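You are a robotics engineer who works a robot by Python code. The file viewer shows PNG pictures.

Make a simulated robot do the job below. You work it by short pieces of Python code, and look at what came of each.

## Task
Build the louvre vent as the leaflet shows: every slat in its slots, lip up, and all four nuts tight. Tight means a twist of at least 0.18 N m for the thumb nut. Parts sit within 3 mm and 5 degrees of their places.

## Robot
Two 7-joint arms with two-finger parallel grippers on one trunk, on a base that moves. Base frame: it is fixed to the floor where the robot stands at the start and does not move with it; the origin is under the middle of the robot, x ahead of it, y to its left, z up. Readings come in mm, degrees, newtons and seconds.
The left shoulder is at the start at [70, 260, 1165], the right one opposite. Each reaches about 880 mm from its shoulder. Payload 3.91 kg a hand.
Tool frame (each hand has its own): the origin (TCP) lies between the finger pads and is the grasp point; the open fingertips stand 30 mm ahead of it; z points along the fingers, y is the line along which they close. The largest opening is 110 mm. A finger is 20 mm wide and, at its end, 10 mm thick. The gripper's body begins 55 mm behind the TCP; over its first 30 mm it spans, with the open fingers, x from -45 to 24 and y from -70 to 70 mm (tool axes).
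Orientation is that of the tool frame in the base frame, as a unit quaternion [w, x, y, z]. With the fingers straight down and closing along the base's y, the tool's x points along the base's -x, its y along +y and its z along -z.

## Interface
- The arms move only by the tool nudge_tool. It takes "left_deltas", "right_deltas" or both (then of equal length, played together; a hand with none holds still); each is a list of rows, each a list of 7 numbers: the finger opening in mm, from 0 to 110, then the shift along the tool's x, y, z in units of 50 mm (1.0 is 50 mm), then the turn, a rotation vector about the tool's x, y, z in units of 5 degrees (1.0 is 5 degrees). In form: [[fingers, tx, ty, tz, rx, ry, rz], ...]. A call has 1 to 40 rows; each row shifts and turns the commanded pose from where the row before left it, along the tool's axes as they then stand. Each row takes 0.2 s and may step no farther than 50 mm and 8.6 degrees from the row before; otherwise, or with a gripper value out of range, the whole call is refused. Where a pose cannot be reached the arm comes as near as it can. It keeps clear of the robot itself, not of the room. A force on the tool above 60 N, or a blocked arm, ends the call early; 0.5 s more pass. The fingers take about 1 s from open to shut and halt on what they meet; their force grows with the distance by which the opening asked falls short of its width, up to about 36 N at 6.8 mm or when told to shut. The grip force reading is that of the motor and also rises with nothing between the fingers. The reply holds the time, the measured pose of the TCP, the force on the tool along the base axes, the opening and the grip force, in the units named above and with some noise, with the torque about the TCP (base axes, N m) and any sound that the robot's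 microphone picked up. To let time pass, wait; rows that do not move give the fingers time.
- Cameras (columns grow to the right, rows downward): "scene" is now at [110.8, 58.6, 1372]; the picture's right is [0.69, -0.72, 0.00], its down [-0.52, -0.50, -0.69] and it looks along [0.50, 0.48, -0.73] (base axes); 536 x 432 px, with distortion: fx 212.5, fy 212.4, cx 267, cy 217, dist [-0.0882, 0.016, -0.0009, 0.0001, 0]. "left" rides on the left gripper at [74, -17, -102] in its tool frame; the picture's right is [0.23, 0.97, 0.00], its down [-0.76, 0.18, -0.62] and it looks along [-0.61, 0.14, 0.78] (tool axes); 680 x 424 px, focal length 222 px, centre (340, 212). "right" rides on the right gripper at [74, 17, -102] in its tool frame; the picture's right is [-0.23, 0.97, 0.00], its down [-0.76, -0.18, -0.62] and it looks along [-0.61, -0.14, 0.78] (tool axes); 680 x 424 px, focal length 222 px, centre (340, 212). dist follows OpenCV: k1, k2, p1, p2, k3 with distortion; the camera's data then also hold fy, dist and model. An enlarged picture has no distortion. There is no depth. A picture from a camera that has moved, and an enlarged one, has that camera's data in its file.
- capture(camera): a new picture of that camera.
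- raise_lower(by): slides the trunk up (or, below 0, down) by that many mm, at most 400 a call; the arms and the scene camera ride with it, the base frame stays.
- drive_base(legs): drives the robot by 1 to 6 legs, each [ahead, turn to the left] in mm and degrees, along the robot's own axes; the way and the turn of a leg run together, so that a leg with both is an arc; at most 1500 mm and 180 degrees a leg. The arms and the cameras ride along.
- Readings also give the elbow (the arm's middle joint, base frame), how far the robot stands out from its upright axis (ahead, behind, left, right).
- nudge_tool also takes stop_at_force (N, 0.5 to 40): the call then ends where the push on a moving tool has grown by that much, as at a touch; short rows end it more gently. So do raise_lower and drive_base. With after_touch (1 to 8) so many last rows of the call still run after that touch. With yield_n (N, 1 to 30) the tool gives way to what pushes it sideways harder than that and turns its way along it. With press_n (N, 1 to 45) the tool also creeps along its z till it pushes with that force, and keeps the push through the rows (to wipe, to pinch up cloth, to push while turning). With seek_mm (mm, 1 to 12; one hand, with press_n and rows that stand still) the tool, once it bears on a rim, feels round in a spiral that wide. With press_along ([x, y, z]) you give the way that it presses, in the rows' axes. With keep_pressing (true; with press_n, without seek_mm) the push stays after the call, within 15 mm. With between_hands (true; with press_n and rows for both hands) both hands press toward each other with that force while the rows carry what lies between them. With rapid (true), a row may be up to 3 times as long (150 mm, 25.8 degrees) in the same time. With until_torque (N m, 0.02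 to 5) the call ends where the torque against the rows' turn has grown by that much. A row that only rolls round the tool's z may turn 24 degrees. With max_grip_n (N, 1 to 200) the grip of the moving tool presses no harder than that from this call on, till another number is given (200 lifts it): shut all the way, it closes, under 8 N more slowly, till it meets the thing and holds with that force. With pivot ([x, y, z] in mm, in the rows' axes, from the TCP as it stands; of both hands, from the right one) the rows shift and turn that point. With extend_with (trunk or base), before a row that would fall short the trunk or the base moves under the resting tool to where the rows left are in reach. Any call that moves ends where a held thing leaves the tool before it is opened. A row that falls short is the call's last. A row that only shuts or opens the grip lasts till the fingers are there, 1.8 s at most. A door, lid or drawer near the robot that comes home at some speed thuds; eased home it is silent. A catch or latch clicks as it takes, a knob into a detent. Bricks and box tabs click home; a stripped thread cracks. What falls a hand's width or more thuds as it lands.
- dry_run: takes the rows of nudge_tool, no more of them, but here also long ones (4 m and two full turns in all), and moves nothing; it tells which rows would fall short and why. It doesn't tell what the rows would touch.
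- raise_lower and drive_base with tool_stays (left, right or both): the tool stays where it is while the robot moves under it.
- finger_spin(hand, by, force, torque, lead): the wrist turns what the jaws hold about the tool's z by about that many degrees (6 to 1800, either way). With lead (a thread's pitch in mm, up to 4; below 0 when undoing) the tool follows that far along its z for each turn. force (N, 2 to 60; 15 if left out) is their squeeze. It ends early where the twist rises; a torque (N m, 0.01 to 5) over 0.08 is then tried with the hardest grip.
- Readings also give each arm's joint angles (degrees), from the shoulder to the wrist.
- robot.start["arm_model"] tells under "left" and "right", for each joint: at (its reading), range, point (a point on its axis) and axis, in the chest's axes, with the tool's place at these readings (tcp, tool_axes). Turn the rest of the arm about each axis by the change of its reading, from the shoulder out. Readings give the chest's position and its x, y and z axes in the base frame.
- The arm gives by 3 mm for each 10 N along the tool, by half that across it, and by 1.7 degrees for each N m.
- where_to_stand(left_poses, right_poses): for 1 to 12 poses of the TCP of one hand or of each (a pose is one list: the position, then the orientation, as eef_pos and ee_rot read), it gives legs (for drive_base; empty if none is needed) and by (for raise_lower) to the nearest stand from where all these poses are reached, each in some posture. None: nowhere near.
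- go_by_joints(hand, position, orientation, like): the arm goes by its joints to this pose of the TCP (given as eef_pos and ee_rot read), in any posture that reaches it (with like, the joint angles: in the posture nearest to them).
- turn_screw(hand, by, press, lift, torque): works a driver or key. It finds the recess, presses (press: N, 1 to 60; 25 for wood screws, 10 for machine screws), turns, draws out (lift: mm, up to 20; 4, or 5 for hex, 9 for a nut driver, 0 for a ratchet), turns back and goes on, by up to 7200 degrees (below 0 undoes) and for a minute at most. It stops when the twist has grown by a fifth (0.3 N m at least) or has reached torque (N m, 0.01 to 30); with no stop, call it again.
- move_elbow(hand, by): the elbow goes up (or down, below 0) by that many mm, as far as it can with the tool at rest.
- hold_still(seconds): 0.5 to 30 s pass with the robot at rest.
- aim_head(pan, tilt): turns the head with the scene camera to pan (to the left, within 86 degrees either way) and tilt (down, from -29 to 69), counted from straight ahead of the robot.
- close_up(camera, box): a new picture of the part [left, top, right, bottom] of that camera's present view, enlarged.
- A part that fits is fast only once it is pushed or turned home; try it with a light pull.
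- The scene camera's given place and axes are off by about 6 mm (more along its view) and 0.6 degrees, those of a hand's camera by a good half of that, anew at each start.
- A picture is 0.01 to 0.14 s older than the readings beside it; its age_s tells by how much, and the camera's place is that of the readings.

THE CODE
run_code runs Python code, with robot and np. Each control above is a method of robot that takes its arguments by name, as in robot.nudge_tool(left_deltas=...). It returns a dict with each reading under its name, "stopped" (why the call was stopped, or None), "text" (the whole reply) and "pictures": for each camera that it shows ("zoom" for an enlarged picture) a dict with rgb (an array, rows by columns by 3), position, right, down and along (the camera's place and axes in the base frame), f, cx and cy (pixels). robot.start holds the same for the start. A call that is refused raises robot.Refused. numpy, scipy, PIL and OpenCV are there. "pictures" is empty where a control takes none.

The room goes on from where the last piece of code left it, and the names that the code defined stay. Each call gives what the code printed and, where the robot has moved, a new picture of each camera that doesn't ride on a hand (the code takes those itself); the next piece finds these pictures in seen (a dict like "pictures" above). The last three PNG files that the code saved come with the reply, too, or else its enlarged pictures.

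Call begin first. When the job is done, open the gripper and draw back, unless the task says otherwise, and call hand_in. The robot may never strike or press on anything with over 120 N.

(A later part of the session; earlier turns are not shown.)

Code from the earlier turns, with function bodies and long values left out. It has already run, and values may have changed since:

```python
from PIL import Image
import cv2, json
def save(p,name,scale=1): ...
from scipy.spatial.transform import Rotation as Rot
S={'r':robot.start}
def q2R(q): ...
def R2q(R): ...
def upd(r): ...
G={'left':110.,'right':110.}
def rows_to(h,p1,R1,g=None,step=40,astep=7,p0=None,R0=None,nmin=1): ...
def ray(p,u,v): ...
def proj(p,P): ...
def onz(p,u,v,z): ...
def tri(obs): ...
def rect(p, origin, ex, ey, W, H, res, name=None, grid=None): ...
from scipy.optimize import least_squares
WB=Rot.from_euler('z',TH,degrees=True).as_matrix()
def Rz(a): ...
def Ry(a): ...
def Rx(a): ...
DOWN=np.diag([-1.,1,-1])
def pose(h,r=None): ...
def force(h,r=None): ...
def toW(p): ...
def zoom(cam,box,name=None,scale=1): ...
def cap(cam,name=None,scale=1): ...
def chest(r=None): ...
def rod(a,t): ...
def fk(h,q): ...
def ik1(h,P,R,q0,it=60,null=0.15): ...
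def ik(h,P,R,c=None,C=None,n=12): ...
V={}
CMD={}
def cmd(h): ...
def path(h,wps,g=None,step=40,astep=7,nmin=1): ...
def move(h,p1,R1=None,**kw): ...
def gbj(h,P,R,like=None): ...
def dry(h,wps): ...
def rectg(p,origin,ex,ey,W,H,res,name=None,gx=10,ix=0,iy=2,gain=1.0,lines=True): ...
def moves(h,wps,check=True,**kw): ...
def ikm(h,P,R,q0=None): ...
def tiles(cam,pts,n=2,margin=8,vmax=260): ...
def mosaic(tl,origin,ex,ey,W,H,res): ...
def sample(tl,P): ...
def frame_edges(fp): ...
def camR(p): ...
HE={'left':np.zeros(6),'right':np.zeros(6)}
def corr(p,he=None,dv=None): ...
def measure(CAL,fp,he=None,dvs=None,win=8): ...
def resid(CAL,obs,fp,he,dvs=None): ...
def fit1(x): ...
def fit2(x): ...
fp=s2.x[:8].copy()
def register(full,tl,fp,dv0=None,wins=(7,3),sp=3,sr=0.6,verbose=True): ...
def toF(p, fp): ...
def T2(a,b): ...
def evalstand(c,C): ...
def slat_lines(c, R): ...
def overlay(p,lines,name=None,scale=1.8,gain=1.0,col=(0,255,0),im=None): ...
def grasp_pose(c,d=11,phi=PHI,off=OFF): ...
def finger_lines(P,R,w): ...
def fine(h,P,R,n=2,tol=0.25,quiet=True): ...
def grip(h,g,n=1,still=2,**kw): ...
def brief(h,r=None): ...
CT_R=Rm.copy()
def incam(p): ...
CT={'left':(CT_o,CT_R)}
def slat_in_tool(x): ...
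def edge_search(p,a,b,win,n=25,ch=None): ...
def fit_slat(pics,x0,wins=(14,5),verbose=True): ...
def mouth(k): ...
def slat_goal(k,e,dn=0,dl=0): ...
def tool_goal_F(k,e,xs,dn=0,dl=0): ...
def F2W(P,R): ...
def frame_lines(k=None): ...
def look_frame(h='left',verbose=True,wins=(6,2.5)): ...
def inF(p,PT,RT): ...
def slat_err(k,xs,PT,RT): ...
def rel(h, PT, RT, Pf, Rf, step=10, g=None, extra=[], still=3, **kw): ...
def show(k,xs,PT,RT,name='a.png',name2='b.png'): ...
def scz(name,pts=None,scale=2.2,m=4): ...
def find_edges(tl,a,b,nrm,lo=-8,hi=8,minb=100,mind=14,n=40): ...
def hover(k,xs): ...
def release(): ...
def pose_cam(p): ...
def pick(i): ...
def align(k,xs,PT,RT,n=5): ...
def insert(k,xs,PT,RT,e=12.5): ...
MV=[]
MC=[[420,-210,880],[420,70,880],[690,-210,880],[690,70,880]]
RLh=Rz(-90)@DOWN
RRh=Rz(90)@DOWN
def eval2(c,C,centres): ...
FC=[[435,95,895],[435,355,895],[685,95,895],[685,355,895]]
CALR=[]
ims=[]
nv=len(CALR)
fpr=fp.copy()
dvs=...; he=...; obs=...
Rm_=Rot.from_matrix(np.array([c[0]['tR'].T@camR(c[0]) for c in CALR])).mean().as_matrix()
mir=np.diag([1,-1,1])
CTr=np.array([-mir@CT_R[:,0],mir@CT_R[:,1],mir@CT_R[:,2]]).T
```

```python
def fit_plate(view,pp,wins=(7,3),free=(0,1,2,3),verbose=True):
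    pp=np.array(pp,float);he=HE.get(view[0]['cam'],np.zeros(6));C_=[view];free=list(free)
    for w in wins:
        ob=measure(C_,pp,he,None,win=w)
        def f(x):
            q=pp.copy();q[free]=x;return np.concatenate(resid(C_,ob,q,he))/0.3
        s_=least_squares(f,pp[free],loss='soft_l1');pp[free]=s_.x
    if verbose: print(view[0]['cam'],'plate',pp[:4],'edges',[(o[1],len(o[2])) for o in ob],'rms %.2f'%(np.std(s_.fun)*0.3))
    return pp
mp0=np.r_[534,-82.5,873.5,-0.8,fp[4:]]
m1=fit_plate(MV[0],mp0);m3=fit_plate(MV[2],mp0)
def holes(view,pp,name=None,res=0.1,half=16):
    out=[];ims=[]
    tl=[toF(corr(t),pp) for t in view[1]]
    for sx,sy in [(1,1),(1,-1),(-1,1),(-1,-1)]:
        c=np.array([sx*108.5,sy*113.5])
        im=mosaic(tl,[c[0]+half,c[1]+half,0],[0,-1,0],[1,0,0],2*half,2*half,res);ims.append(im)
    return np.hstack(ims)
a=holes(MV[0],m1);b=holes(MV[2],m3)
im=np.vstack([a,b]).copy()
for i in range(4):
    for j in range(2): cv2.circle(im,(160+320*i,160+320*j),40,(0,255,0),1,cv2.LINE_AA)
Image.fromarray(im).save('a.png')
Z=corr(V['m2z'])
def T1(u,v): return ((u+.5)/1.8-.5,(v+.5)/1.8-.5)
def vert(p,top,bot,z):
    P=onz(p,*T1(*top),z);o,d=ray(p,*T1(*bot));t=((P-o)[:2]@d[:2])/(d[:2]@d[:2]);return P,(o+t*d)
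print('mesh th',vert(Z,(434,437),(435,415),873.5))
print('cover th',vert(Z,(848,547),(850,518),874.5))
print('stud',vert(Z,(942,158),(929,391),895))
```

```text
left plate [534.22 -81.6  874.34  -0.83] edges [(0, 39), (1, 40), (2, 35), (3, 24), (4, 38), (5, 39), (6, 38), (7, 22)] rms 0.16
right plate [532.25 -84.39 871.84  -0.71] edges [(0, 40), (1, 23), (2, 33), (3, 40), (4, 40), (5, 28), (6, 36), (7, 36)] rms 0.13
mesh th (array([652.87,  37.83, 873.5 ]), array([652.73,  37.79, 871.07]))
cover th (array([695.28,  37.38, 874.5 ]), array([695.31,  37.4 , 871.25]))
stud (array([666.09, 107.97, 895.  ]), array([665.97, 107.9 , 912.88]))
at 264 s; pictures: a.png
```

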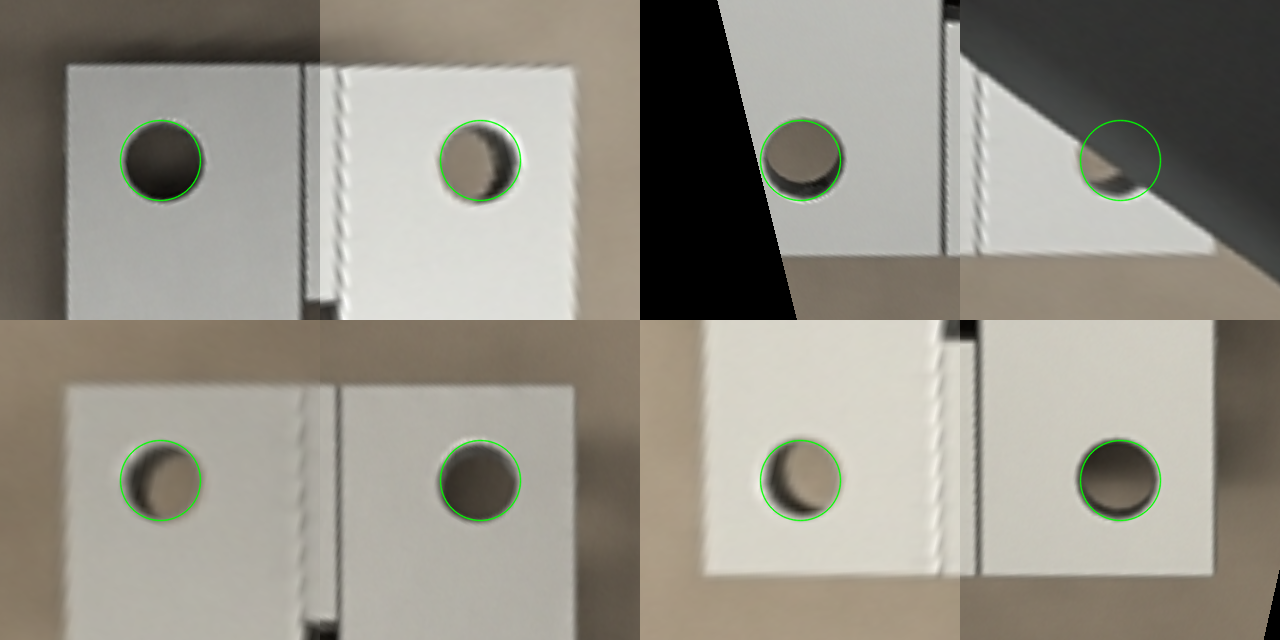

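```python
TILT=4
def side_pose(h,gap,tipz):
    # tool pose in plate coordinates; gap: finger side to plate edge; tipz: fingertip height over plate top
    sg=1 if h=='left' else -1
    R=Rx(-sg*TILT)@(RLh if h=='left' else RRh)
    contact=np.array([0,sg*(123+gap),tipz+7.5])
    return contact-R@np.array([-10,0,22.5]),R
def P2W(pp,P,R): return pp[:3]+Rz(pp[3])@P,Rz(pp[3])@R
MP={'left':np.r_[533.5,-82.5,873.3,-0.8,fp[4:]],'right':m3.copy()}
G['left']=G['right']=90
r=move('right',*P2W(MP['right'],*side_pose('right',8,35)),g=90,still=2)
r=moves('left',[([520,200,1040],RLh),P2W(MP['left'],*side_pose('left',8,110)),P2W(MP['left'],*side_pose('left',8,35))],g=90,still=3)
def wide(h):
    full=cap(h);return full,[zoom(h,b) for b in ([100,40,340,190],[330,40,570,190],[100,150,340,300],[330,150,570,300])]
for h,n in (('left','a.png'),('right','b.png')):
    v=wide(h);MP[h]=fit_plate(v,MP[h],free=(0,1,2,3));save(v[0],n,1.5)
```

```text
right t 265.3 p [ 529.5 -226.9  935.7] z [0.003, 0.063, -0.998] y [-1.0, 0.01, -0.002] F [-0.1  0.2 -0.1] M [-0.02  0.03  0.  ] w 89.9 gf 0.0 stop None q [84, 43, -126, 110, -50, -15, 62] meanF [ 0.4 -0.3 -0.7]
left t 268.9 p [536.8  59.6 937.2] z [-0.004, -0.069, -0.998] y [1.0, -0.015, -0.003] F [-0.9  0.5 -0.5] M [0.02 0.05 0.01] w 90.0 gf 0.1 stop None q [79, -3, -116, 88, -60, -11, 91] meanF [ 0.2 -0.3 -0.6]
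left plate [534.3  -80.09 872.61  -0.66] edges [(1, 9), (2, 31), (4, 7), (6, 27)] rms 0.12
right plate [532.55 -84.58 871.41  -0.79] edges [(1, 6), (3, 31), (4, 8), (7, 26)] rms 0.06
at 269 s; pictures: scene, a.png, b.png
```

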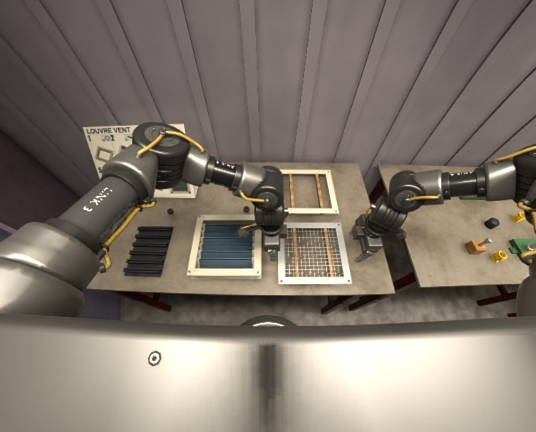

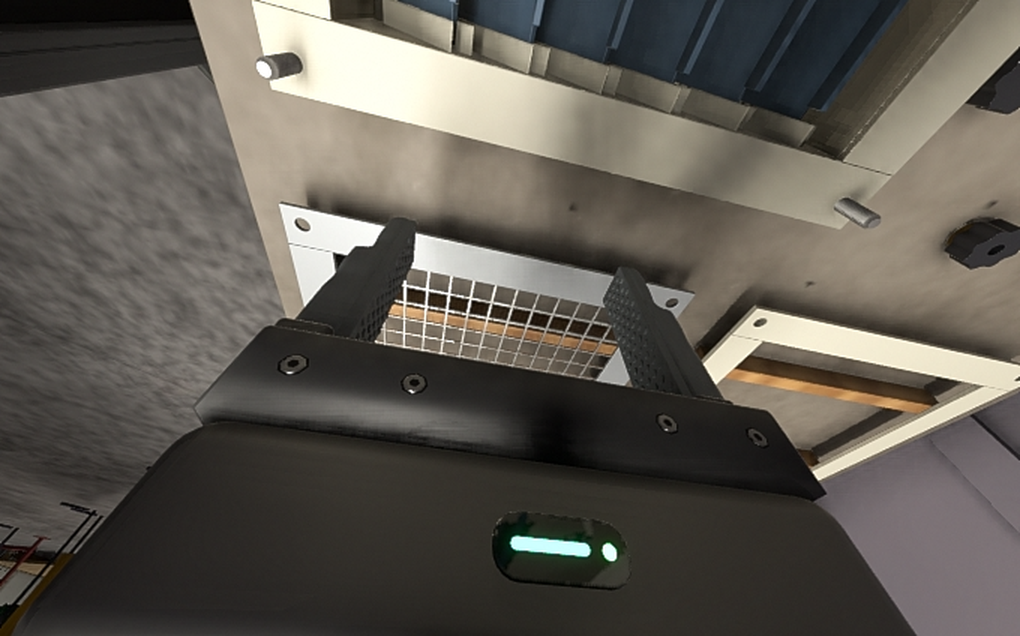

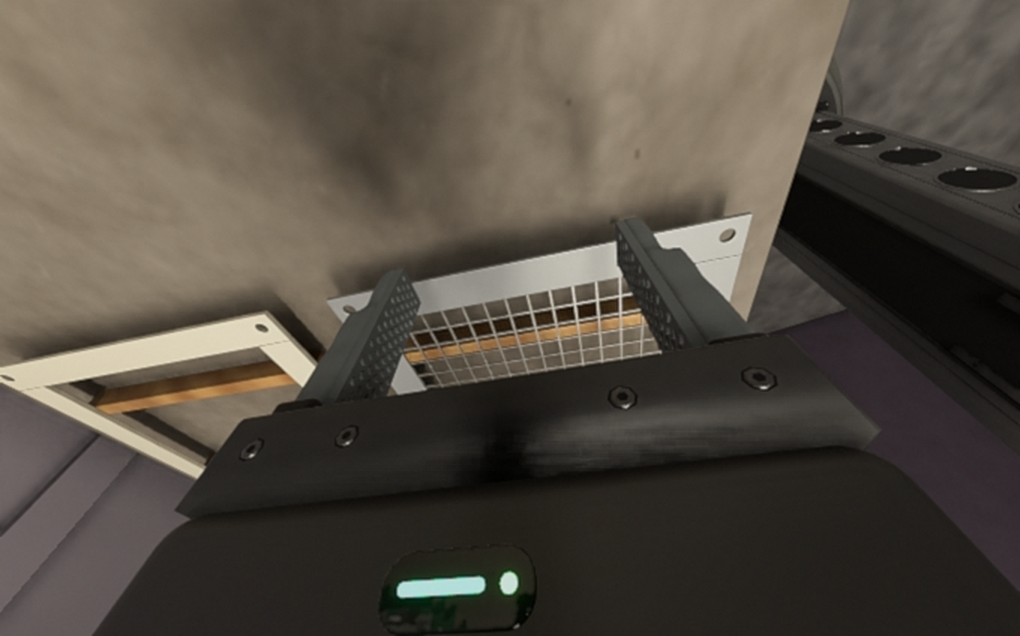

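```python
TZ={}
for h in ('left','right'):
    move(h,*P2W(MP[h],*side_pose(h,8,-10)),step=10,stop_at_force=3,quiet=True)
    p,R=cmd(h)
    r=move(h,p+[0,0,-18],R,step=1,stop_at_force=2.5)
    pc,Rc=pose_cam(cap(h));pe,Re=pose(h)
    print(h,'tip z',(pc+Rc@[10,0,30])[2],(pe+Re@[10,0,30])[2])
    TZ[h]=(pc+Rc@[10,0,30])[2]
    CMD[h]=((pc+pe)/2,R)
    move(h,*P2W(MP[h],*side_pose(h,8,-9.5)),step=5,still=2)
```

```text
left t 274.2 p [538.3  63.9 880.7] z [-0.002, -0.068, -0.998] y [1.0, -0.008, -0.002] F [ 0.6  1.2 -0.8] M [ 0.04 -0.01  0.01] w 89.9 gf 0.0 stop stopped in row 13 (left hand): the force on the tool changed by as much as was asked; the commanded pose now lies on the row's line, as far along as the tool got q [72, -4, -119, 80, -56, -12, 85] 
   > stopped in row 13 (left hand): the force on the tool changed by as much as was asked; the commanded pose now lies on the row's line, as far along as the tool got
left tip z 850.9480591575691 850.0924684333897
left t 275.3 p [535.3  61.7 890.8] z [-0.003, -0.066, -0.998] y [1.0, -0.008, -0.003] F [-0.7 -0.3  0. ] M [0.02 0.01 0.04] w 90.0 gf 0.1 stop None q [73, -4, -118, 82, -57, -13, 86] meanF [-0.1 -0.1 -0.1]
right t 280.5 p [ 530.7 -228.6  881.5] z [0.004, 0.066, -0.998] y [-1.0, 0.01, -0.003] F [0.4 0.5 1.1] M [-0.02 -0.02 -0.02] w 89.9 gf 0.2 stop stopped in row 11 (right hand): the force on the tool changed by as much as was asked; the commanded pose now lies on the row's line, as far along as the tool got q [75, 41, -123, 101, -46, -17, 55] 
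   > stopped in row 11 (right hand): the force on the tool changed by as much as was asked; the commanded pose now lies on the row's line, as far along as the tool got
right tip z 848.9628507865976 850.9062414111886
right t 281.5 p [ 531.4 -227.1  892.3] z [0.005, 0.064, -0.998] y [-1.0, 0.01, -0.004] F [-0.2 -0.1  0.4] M [-0.    0.01  0.03] w 89.9 gf 0.0 stop None q [76, 42, -122, 103, -47, -17, 56] meanF [0.3 0.3 0.1]
at 282 s; pictures: scene
```

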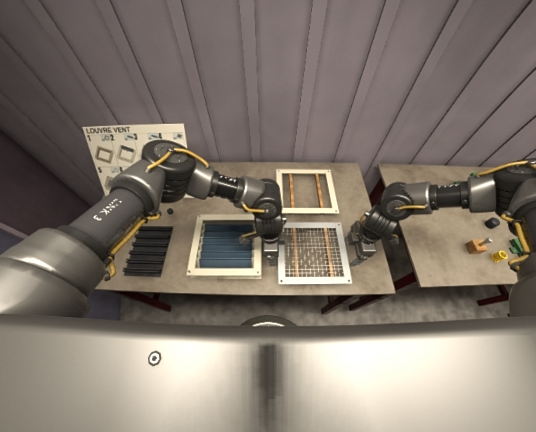

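```python
def mforce(h): 
    r=S['r'];return WB.T@np.array(r.get(h+'_mean force',r[h+'_contact_force']))
def both(goals,step=20,astep=3,still=3,check=False,nmin=1,quiet=False,**kw):
    # goals: dict hand -> list of (P,R) waypoints
    rows={h:[] for h in goals};cur={h:CMD[h] for h in goals}
    for i in range(len(goals['left'])):
        n=max(len(rows_to(h,*goals[h][i],p0=cur[h][0],R0=cur[h][1],step=step,astep=astep,nmin=nmin)) for h in goals)
        for h in goals:
            rows[h]+=rows_to(h,*goals[h][i],p0=cur[h][0],R0=cur[h][1],step=1e9,astep=1e9,nmin=n);cur[h]=(np.array(goals[h][i][0],float),goals[h][i][1])
    if check:
        r=robot.dry_run(left_deltas=rows['left'],right_deltas=rows['right'])
        if 'every row is in reach' not in r['text']: raise RuntimeError(r['text'][:500])
    for h in goals: rows[h]+=[[float(G[h]),0,0,0,0,0,0]]*still
    r=upd(robot.nudge_tool(left_deltas=rows['left'],right_deltas=rows['right'],**kw))
    for h in goals: CMD[h]=cur[h]
    if not quiet or r['stopped']:
        print('t',r['time'],'L',pose('left')[0].round(1),mforce('left').round(1),force('left')[1],'R',pose('right')[0].round(1),mforce('right').round(1),force('right')[1],r['stopped'])
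        for l in r['text'].split('\n'):
            k=l.split(':')[0]
            if k not in robot.start and not l.startswith('at ') and 'joints allow' not in l and 'mean force' not in l: print('   >',l)
    return r
def shift2(dl,dr=None,**kw):
    if dr is None: dr=dl
    return both({'left':[(CMD['left'][0]+dl,CMD['left'][1])],'right':[(CMD['right'][0]+dr,CMD['right'][1])]},**kw)
uY=Rz(-0.75)@np.array([0,1.,0])
shift2(-5*uY,5*uY,step=2)
for i in range(14):
    shift2(-1*uY,1*uY)
    if min(mforce('left')@uY,-mforce('right')@uY)>8: break
for h,n in (('left','a.png'),('right','b.png')): zoom(h,[150,90,520,260],n,1.6)
```

```text
t 282.8 L [535.4  56.6 891.6] [ 0.5 -0.1 -0.3] [ 0.    0.01 -0.01] R [ 531.2 -221.8  892.2] [-0.2 -0.2 -0.1] [ 0.02 -0.01 -0.01] None
t 283.7 L [535.9  55.3 890.7] [ 0.3 -0.   0.3] [0.   0.   0.02] R [ 531.  -220.6  891.2] [0.5 0.4 0. ] [ 0.03 -0.03 -0.02] None
t 284.6 L [534.3  55.3 891.3] [-0.1 -0.   0. ] [0.01 0.   0.  ] R [ 530.  -219.7  891.2] [-0.   0.  -0.1] [ 0.   -0.01 -0.03] None
t 285.5 L [534.7  55.  891. ] [ 0.1 -0.   0.2] [-0.05  0.01 -0.04] R [ 531.2 -217.8  891.8] [ 0.1  0.5 -0.1] [-0.02 -0.    0.03] None
t 286.4 L [534.8  53.5 890.8] [0.5 0.4 0.2] [-0.    0.02 -0.02] R [ 530.8 -217.4  891.1] [ 0.1 -1.   0.2] [-0.01 -0.   -0.01] None
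t 287.3 L [534.8  53.3 890.7] [0.1 2.7 0.6] [ 0.02  0.02 -0.09] R [ 530.9 -217.2  891.1] [-0.1 -3.7  1.1] [-0.08 -0.03 -0.02] None
t 288.2 L [534.8  53.3 890.7] [-0.1  4.9  1.5] [ 0.08  0.03 -0.13] R [ 530.9 -217.1  891.1] [ 0.3 -4.8  1.1] [-0.09 -0.03 -0.01] None
t 289.1 L [534.9  53.  890.8] [-0.4  7.   2. ] [ 0.12  0.11 -0.17] R [ 530.6 -217.2  891.1] [ 1.5 -7.   1. ] [-0.16 -0.   -0.08] None
t 290.0 L [534.8  52.9 890.8] [-0.4  9.1  1.8] [ 0.18  0.09 -0.2 ] R [ 530.6 -217.1  891.2] [ 0.7 -8.6  1.1] [-0.22  0.   -0.04] None
at 290 s; pictures: scene, a.png, b.png
```

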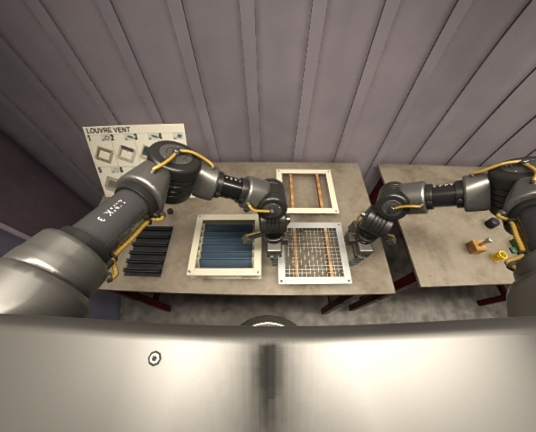

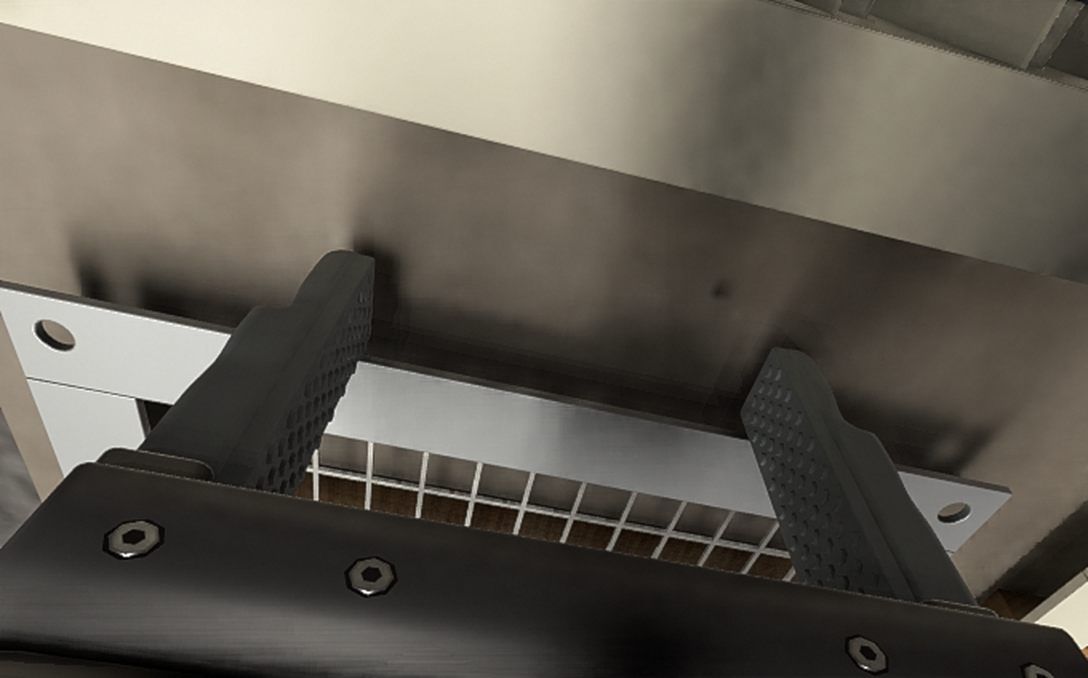

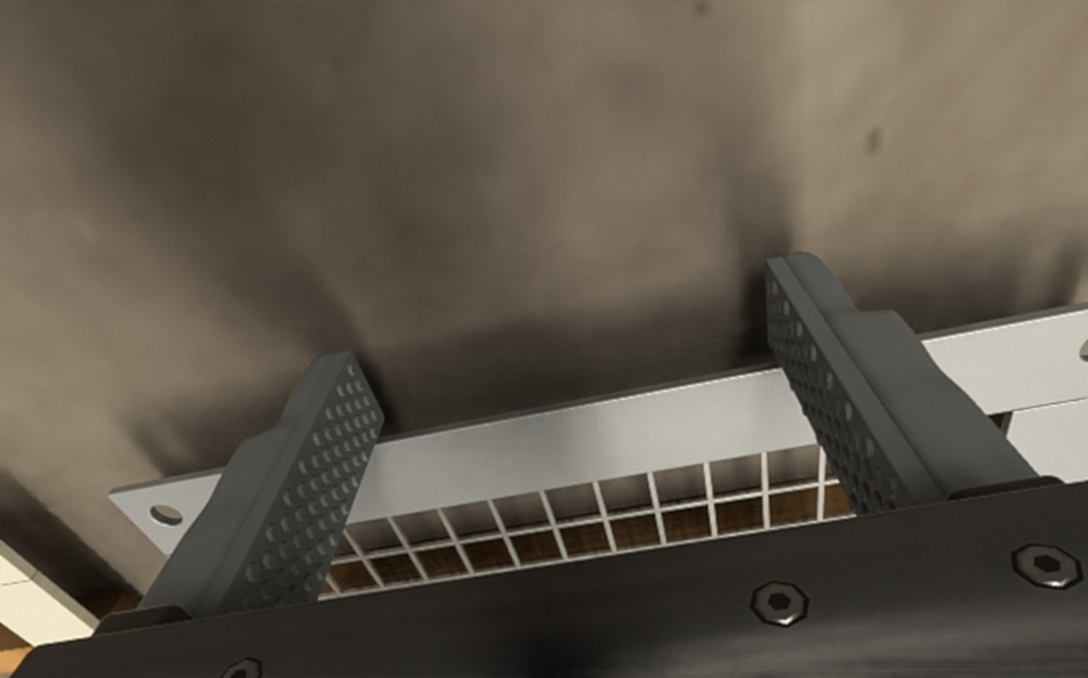

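```python
for i in range(8):
    shift2(-1*uY,1*uY)
    if min(mforce('left')@uY,-mforce('right')@uY)>19: break
shift2(np.array([0,0,12.]),step=3,still=5)
ims=[np.asarray(zoom(h,[150,90,520,260])['rgb']) for h in ('left','right')]
Image.fromarray(np.vstack(ims).astype(np.uint8)).save('a.png')
scz('b.png',[[400,-240,860],[400,80,860],[670,-240,900],[670,80,900]]);
```

```text
t 290.9 L [534.8  52.9 890.8] [-0.7 11.5  2.4] [ 0.24  0.06 -0.15] R [ 530.5 -217.   891.2] [  0.5 -10.6   1.7] [-0.22 -0.02 -0.02] None
t 291.8 L [535.4  52.8 891.8] [-1.  13.6  2.9] [ 0.24  0.04 -0.2 ] R [ 530.6 -217.   891.2] [  1.3 -12.7   1.9] [-0.25 -0.01 -0.05] None
t 292.7 L [535.4  52.7 891.9] [-1.  15.6  2.8] [ 0.3   0.06 -0.19] R [ 530.5 -216.9  891.3] [  1.2 -14.7   2. ] [-0.3  -0.06 -0.06] None
t 293.6 L [535.4  52.6 891.9] [-1.8 17.7  3.6] [ 0.33  0.05 -0.2 ] R [ 530.5 -216.8  891.3] [  1.2 -16.8   1.8] [-0.35  0.01  0.  ] None
t 294.5 L [535.5  52.5 891.9] [-1.3 20.2  3.8] [ 0.33  0.03 -0.21] R [ 530.5 -217.1  893.1] [  1.3 -20.8   4.6] [-0.41  0.02  0.01] None
t 296.4 L [536.   51.8 903.3] [-0.8 20.7 -1. ] [ 0.42  0.05 -0.33] R [ 530.5 -216.9  901.4] [  1.1 -20.7  -1.2] [-0.43 -0.07 -0.09] None
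at 296 s; pictures: scene, a.png, b.png
```

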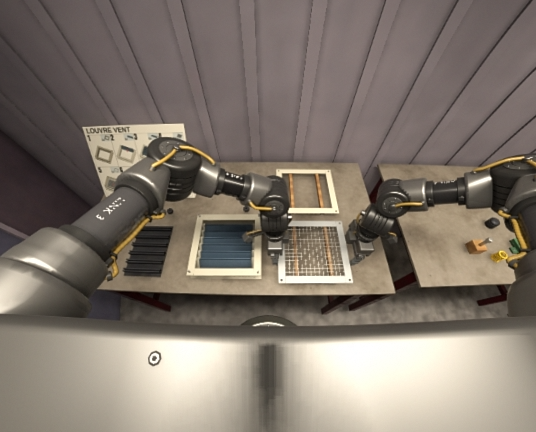

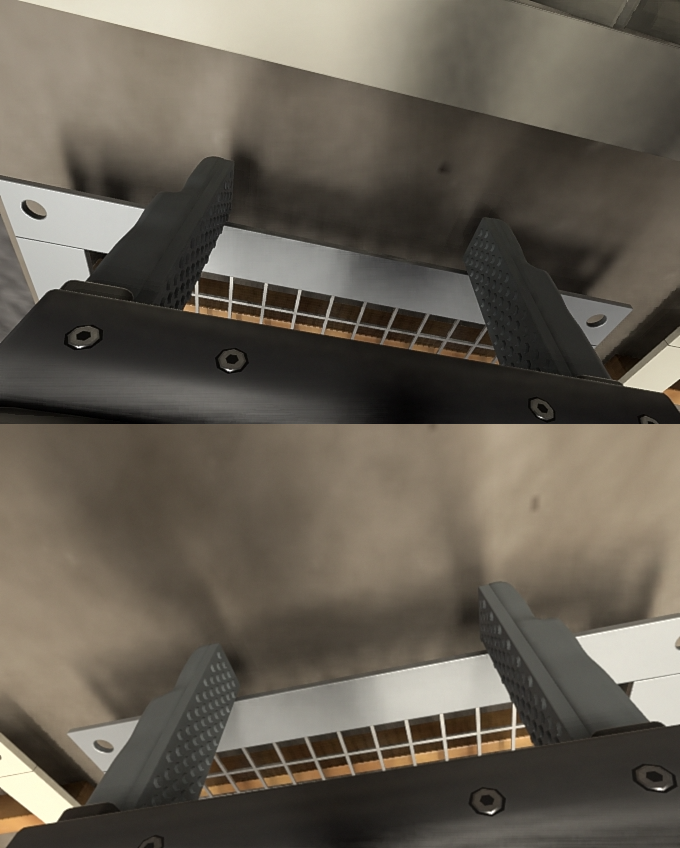

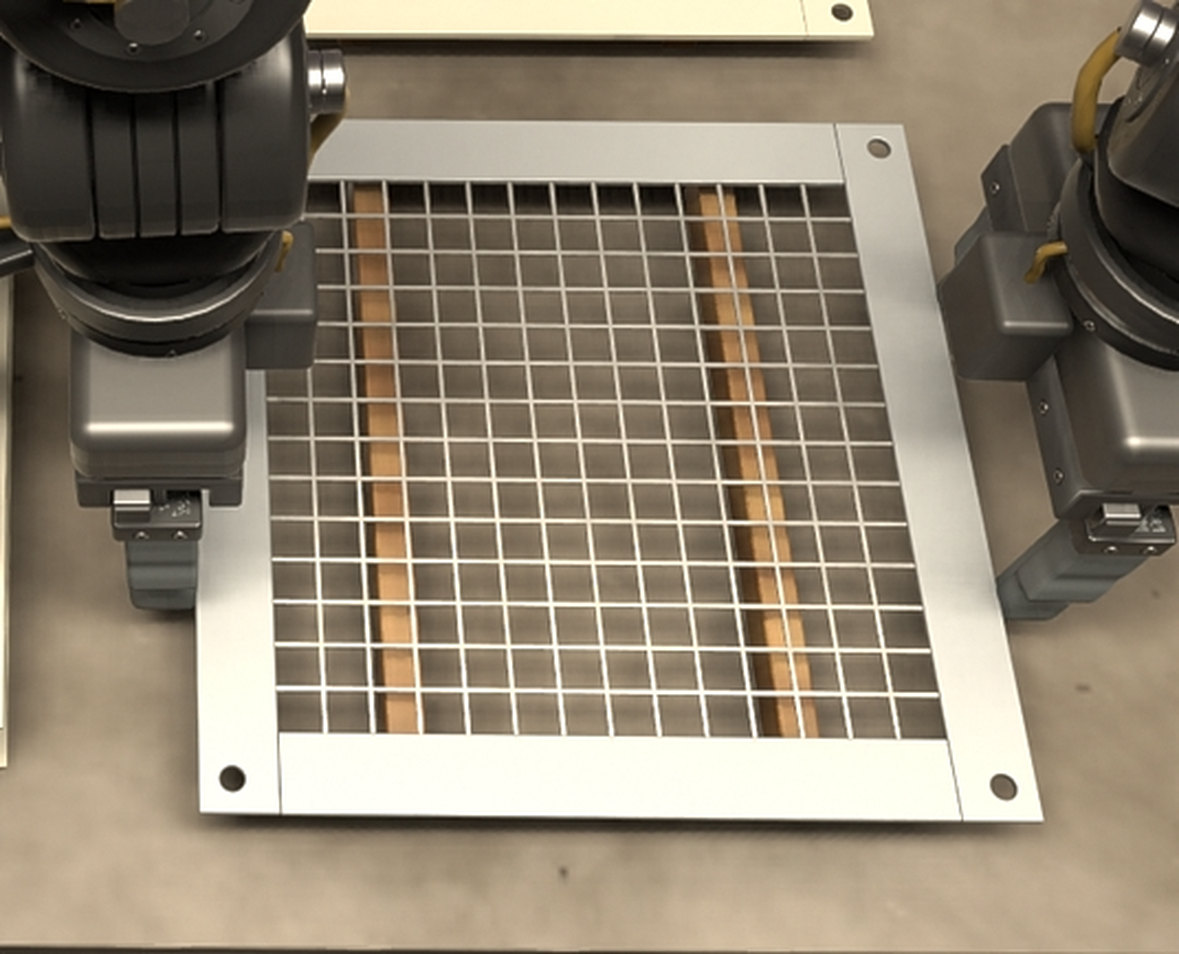

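```python
OBJ={'p':np.array([533.3,-82.3,883.0]),'R':Rz(-0.75)}
def carry(P,Rn=None,**kw):
    P=np.array(P,float);Rn=OBJ['R'] if Rn is None else Rn;dR=Rn@OBJ['R'].T
    g={h:[(P+dR@(CMD[h][0]-OBJ['p']),dR@CMD[h][1])] for h in ('left','right')}
    r=both(g,**kw);OBJ['p']=P;OBJ['R']=Rn
    sq=(mforce('left')[1]-mforce('right')[1])/2
    if r['stopped'] or sq<12: raise RuntimeError('squeeze %.1f'%sq)
    if sq<17: shift2(-1*uY,1*uY)
    if sq>27: shift2(1*uY,-1*uY)
    return r
carry([533.3,-82.3,942],step=10,check=True)
carry([541,20,942],Rz(-0.5),step=10,check=True)
carry([549,122,942],Rz(-0.3),step=10,check=True)
carry([557.5,224,942],Rz(-0.05),step=10,check=True)
brief('left');brief('right')
ims=[np.asarray(zoom(h,[120,60,560,280])['rgb']) for h in ('left','right')]
Image.fromarray(np.vstack(ims).astype(np.uint8)).save('a.png')
scz('b.png');
```

```text
t 298.3 L [536.4  52.7 961.2] [-1.3 22.5 -1.3] [ 0.48  0.05 -0.29] R [ 530.8 -217.3  959.9] [  1.1 -22.1  -1.2] [-0.5  -0.02 -0.13] None
t 301.2 L [542.8 153.9 961.3] [-0.7 22.5 -1.2] [ 0.51  0.02 -0.25] R [ 536.7 -116.3  960.3] [  0.9 -22.6  -0.9] [-0.46 -0.07  0.  ] None
t 304.1 L [548.5 256.9 960.5] [ 0.4 22.3 -0.9] [ 0.49 -0.02 -0.12] R [547.7 -12.8 960.5] [ -0.4 -22.1  -1.1] [-0.47  0.01  0.26] None
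t 307.0 L [556.5 359.  960.1] [ 1.1 21.5 -1.2] [ 0.49  0.02 -0.05] R [557.8  90.2 959.8] [ -0.8 -20.8  -1.2] [-0.46 -0.01  0.34] None
left t 307.0 p [556.5 359.  960.1] z [-0.006, -0.039, -0.999] y [1.0, 0.007, -0.006] F [ 0.4 21.4 -0.5] M [ 0.49  0.02 -0.05] w 90.0 gf 0.0 stop None q [85, 40, -120, 108, -57, -13, 66] meanF [ 1.1 21.5 -1.2]
right t 307.0 p [557.8  90.2 959.8] z [0.004, 0.031, -1.0] y [-1.0, -0.005, -0.004] F [ -0.7 -21.7  -0.8] M [-0.46 -0.01  0.34] w 89.9 gf 0.2 stop None q [81, -4, -113, 87, -65, -8, 90] meanF [ -0.8 -20.8  -1.2]
at 307 s; pictures: scene, a.png, b.png
```

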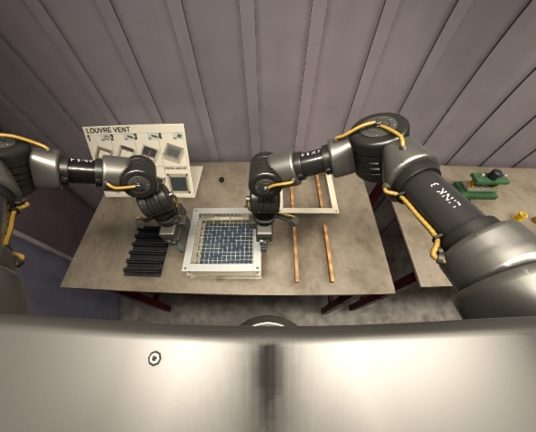

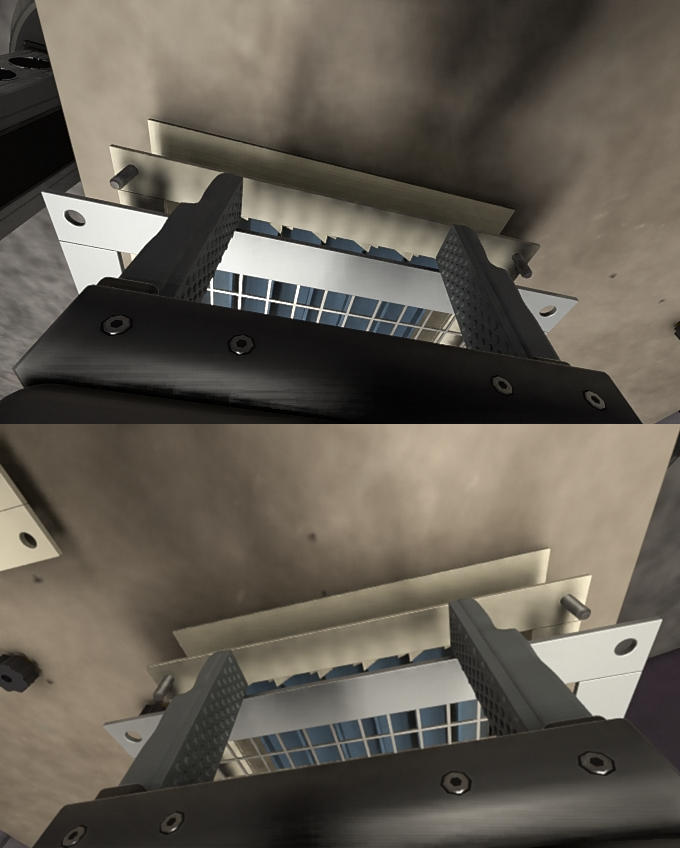

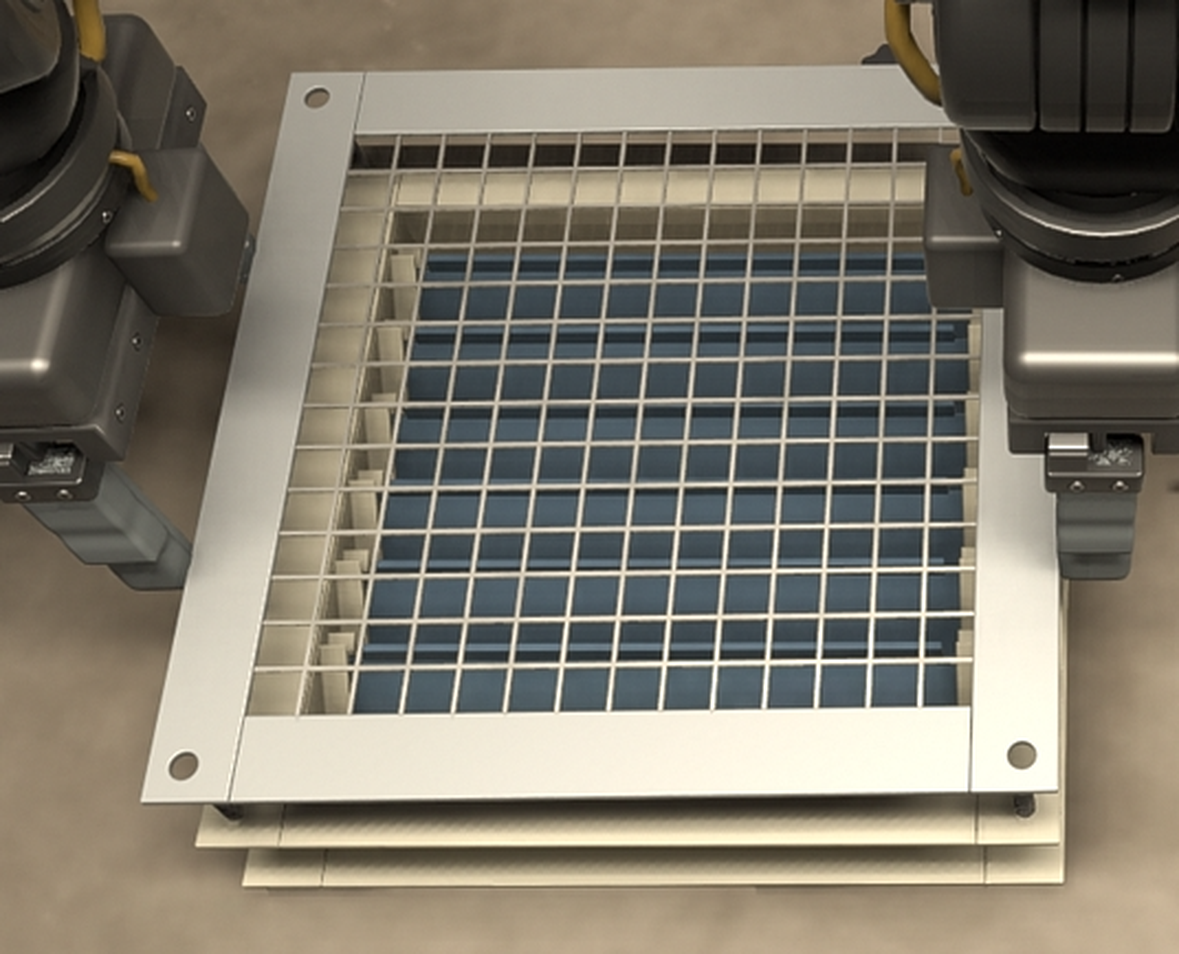

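```python
def corner_views(ztop):
    out={};ims=[]
    for h,sy in (('left',1),('right',-1)):
        full=corr(cap(h));row=[]
        for sx in (-1,1):
            pts=[fp[:3]+Rz(fp[3])@np.array([sx*a,sy*b,0])+[0,0,dz] for a,b in [(118,123),(104,109)] for dz in (0,ztop-fp[2])]
            uv=proj(full,np.array(pts));c=(uv.min(0)+uv.max(0))/2
            z=zoom(h,[c[0]-57,c[1]-35,c[0]+57,c[1]+36]);out[h,sx]=z;row.append(np.asarray(z['rgb']))
        ims.append(np.hstack(row))
    im=np.clip(np.vstack(ims)*1.3,0,255).astype(np.uint8);Image.fromarray(im).save('a.png')
    return out
CV=corner_views(942)
```

```text
at 307 s; pictures: a.png
```

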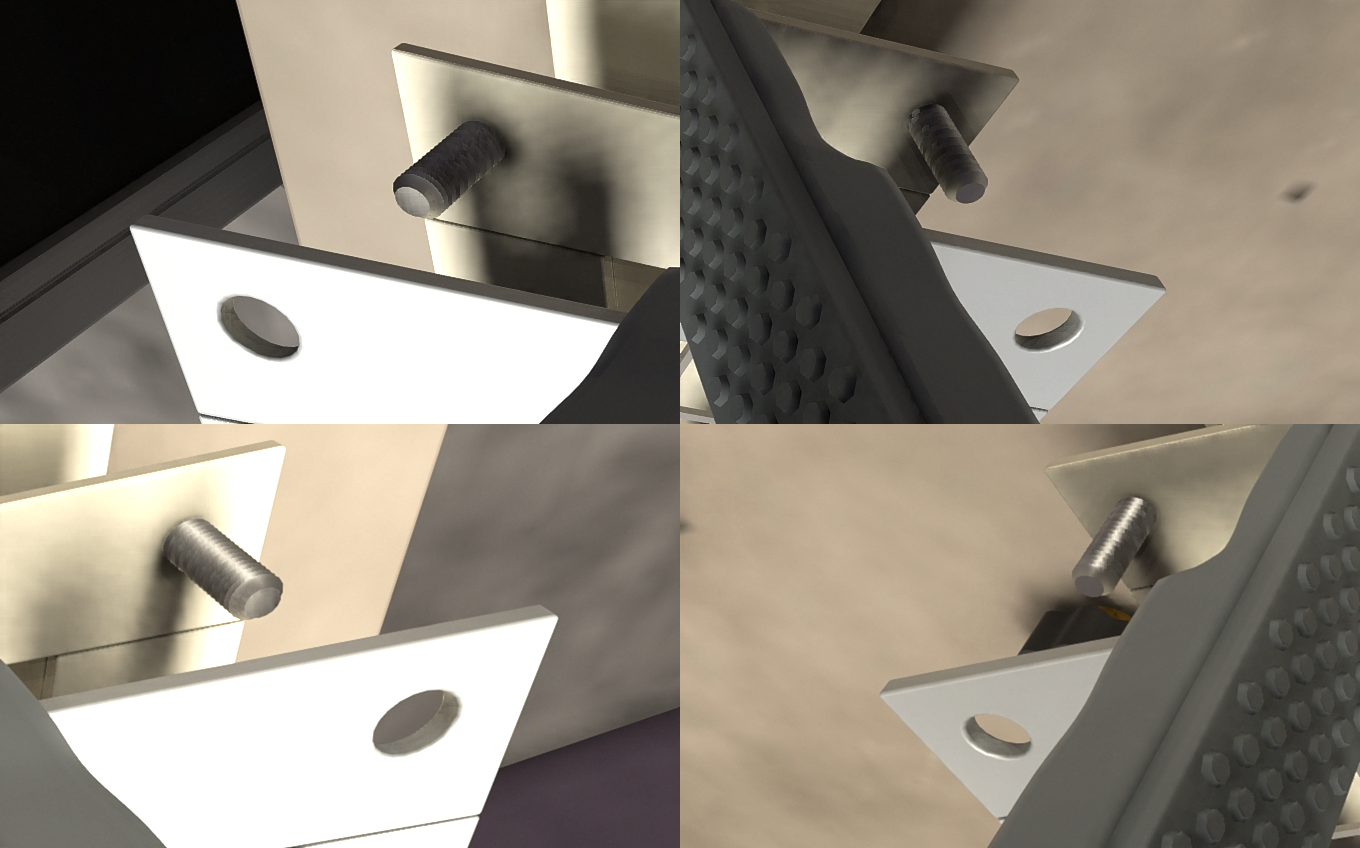

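```python
def pair(CV,h,a,b,L):
    oy=0 if h=='left' else 424
    A=corr(CV[h,-1]);B=corr(CV[h,1]);z=900
    Pa=onz(A,a[0],a[1]-oy,z);Pb=onz(B,b[0]-680,b[1]-oy,z);k=L/np.linalg.norm(Pa-Pb);o=A['position']
    return o+(Pa-o)*k,o+(Pb-o)*k
def offsets(CV,clicks):
    res=[]
    for h in ('left','right'):
        c=clicks[h];P={}
        for n,L in (('fc',236.2),('mc',236.2),('st',216.8),('ho',216.8)):
            if n in c: P[n]=np.array(pair(CV,h,*c[n],L));print(h,n,P[n].ravel())
        for a,b in (('mc','fc'),('ho','st')):
            if a in P and b in P: print('   ',a,'-',b,(P[a]-P[b]).ravel())
offsets(CV,{'left':{'fc':[(392,50),(1018,79)],'st':[(413,202),(972,190)],'mc':[(131,226),(1165,291)],'ho':[(259,327),(1048,329)]},
            'right':{'fc':[(285,447),(1046,468)],'st':[(261,602),(1087,586)],'mc':[(558,616),(881,696)],'ho':[(417,723),(997,735)]}})
```

```text
left fc [439.85 348.46 896.08 676.05 348.22 896.08]
left mc [438.17 347.34 942.44 674.37 348.99 942.44]
left st [449.63 338.8  914.32 666.43 339.01 914.32]
left ho [447.91 337.86 942.56 664.71 339.43 942.56]
    mc - fc [-1.68 -1.12 46.36 -1.69  0.77 46.36]
    ho - st [-1.71 -0.93 28.23 -1.72  0.42 28.23]
right fc [438.15 100.36 892.43 674.35  99.41 892.43]
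right mc [438.71  99.29 939.38 674.91 100.63 939.38]
right st [448.39 109.8  910.98 665.19 109.11 910.98]
right ho [448.4  109.08 939.43 665.19 109.79 939.43]
    mc - fc [ 0.56 -1.07 46.94  0.56  1.21 46.94]
    ho - st [ 0.01 -0.72 28.45  0.01  0.68 28.45]
at 307 s; pictures: none, as the robot has not moved
```

```python
carry(OBJ['p']+[0.75,0.1,-20.5],Rz(-0.46)@OBJ['R'],step=4,still=4)
CV=corner_views(921.5)
```

```text
t 309.1 L [558.7 360.5 939.4] [ 0.5 22.  -1.3] [ 0.49 -0.14 -0.13] R [557.2  90.7 940.5] [ -0.6 -22.3  -0.8] [-0.46  0.14  0.18] None
at 309 s; pictures: scene, a.png
```

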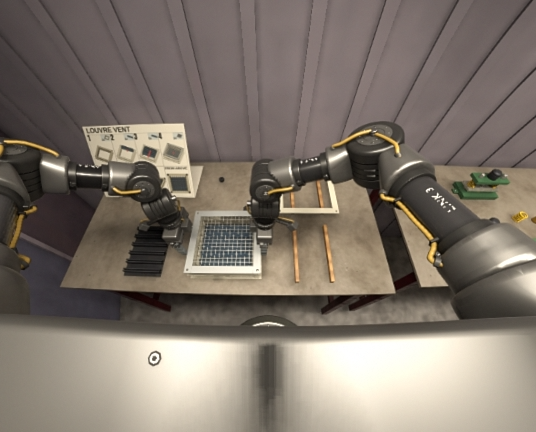

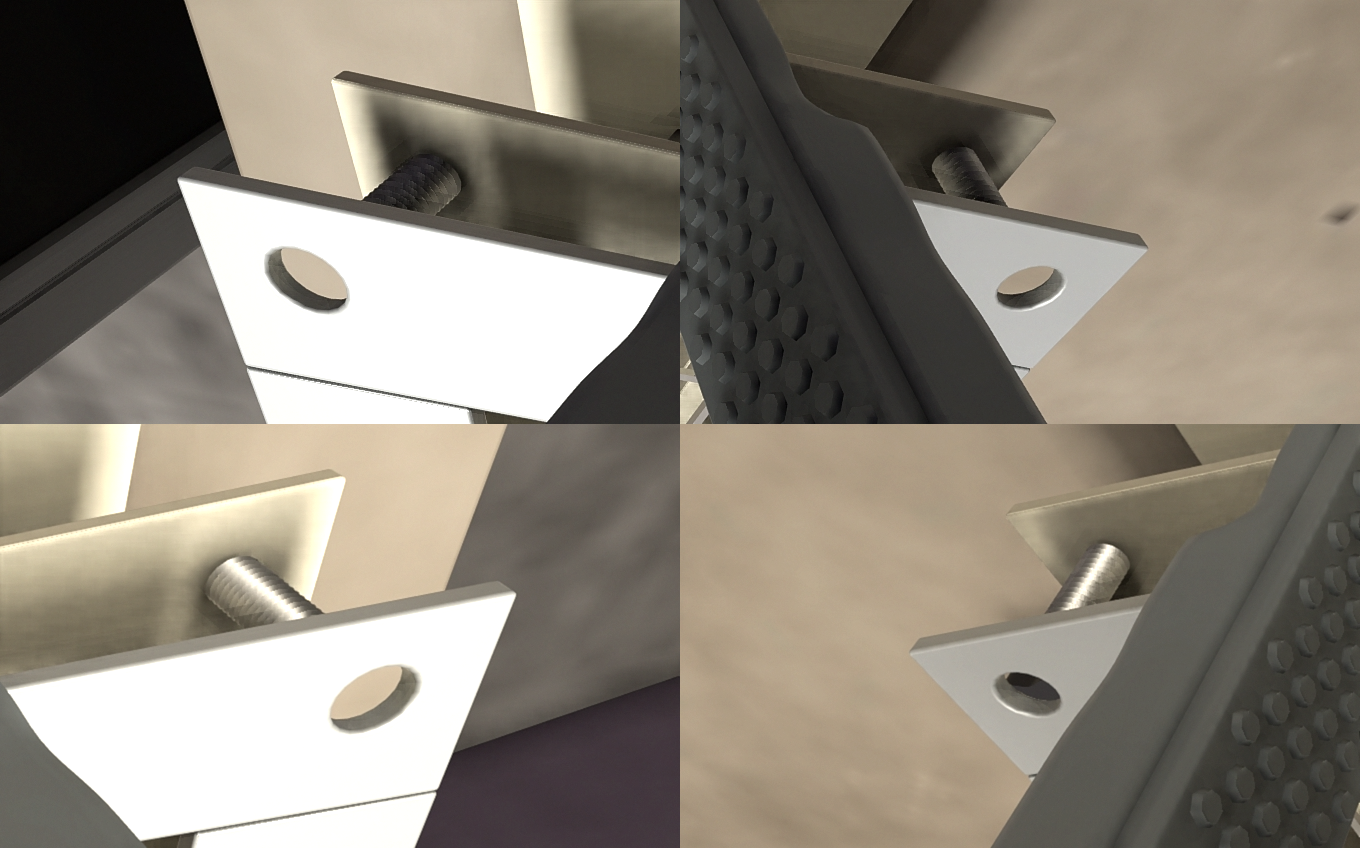

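```python
offsets(CV,{'left':{'fc':[(331,79),(1056,120)],'mc':[(178,179),(1148,249)]},
            'right':{'fc':[(345,477),(1006,516)],'mc':[(516,593),(910,652)]}})
```

```text
left fc [439.62 349.47 896.85 675.82 348.83 896.85]
left mc [439.48 349.9  922.31 675.68 349.03 922.31]
    mc - fc [-0.14  0.43 25.46 -0.14  0.2  25.46]
right fc [438.41 100.08 892.96 674.61  99.87 892.96]
right mc [438.05 100.8  919.04 674.25 100.32 919.04]
    mc - fc [-0.36  0.72 26.09 -0.36  0.45 26.09]
at 309 s; pictures: none, as the robot has not moved
```

```python
carry(OBJ['p']+[0.2,-0.4,-2])
for i in range(7):
    carry(OBJ['p']+[0,0,-1.8])
    if max(mforce('left')[2],mforce('right')[2])>1.0: print('contact');break
CV=corner_views(907)
scz('b.png');
```

```text
t 310.0 L [558.5 359.4 937.3] [ 0.9 22.  -0.9] [ 0.48 -0.05 -0.08] R [556.4  90.1 937.4] [ -1.1 -21.5  -1.1] [-0.44  0.04  0.3 ] None
t 311.3 L [558.3 360.4 936. ] [ 1.  21.4 -1.1] [ 0.49 -0.03 -0.04] R [556.5  89.1 936.4] [ -0.8 -21.3  -1.2] [-0.45  0.07  0.35] None
t 312.3 L [558.1 359.4 933.9] [ 1.3 21.6 -1.3] [ 0.46 -0.07 -0.05] R [556.4  90.1 934.2] [ -1.  -21.3  -1.2] [-0.48  0.07  0.28] None
t 313.2 L [558.7 359.2 933. ] [ 1.6 20.7 -1.2] [ 0.49 -0.04  0.02] R [556.9  90.4 932.9] [ -1.8 -20.6  -1.6] [-0.49  0.04  0.36] None
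t 314.1 L [557.8 359.6 930.3] [ 1.1 20.8 -0.9] [ 0.46 -0.11 -0.04] R [555.8  89.9 929.9] [ -1.6 -20.5  -1. ] [-0.47  0.06  0.32] None
t 315.0 L [558.3 358.4 928.1] [ 0.9 21.1 -0.9] [ 0.49 -0.08 -0.06] R [556.8  90.8 929.2] [ -1.1 -20.9  -0.8] [-0.47  0.09  0.33] None
t 315.9 L [557.7 359.3 927.5] [ 1.4 20.5 -0.9] [ 0.45 -0.08 -0.02] R [557.4  90.8 925.2] [ -1.2 -20.6  -1.2] [-0.45  0.06  0.32] None
t 316.8 L [558.3 359.6 924.9] [ 0.7 20.4 -1.2] [ 0.47 -0.04 -0.1 ] R [556.7  90.4 924.7] [ -0.8 -20.2  -1.3] [-0.45  0.05  0.27] None
at 317 s; pictures: scene, a.png, b.png
```

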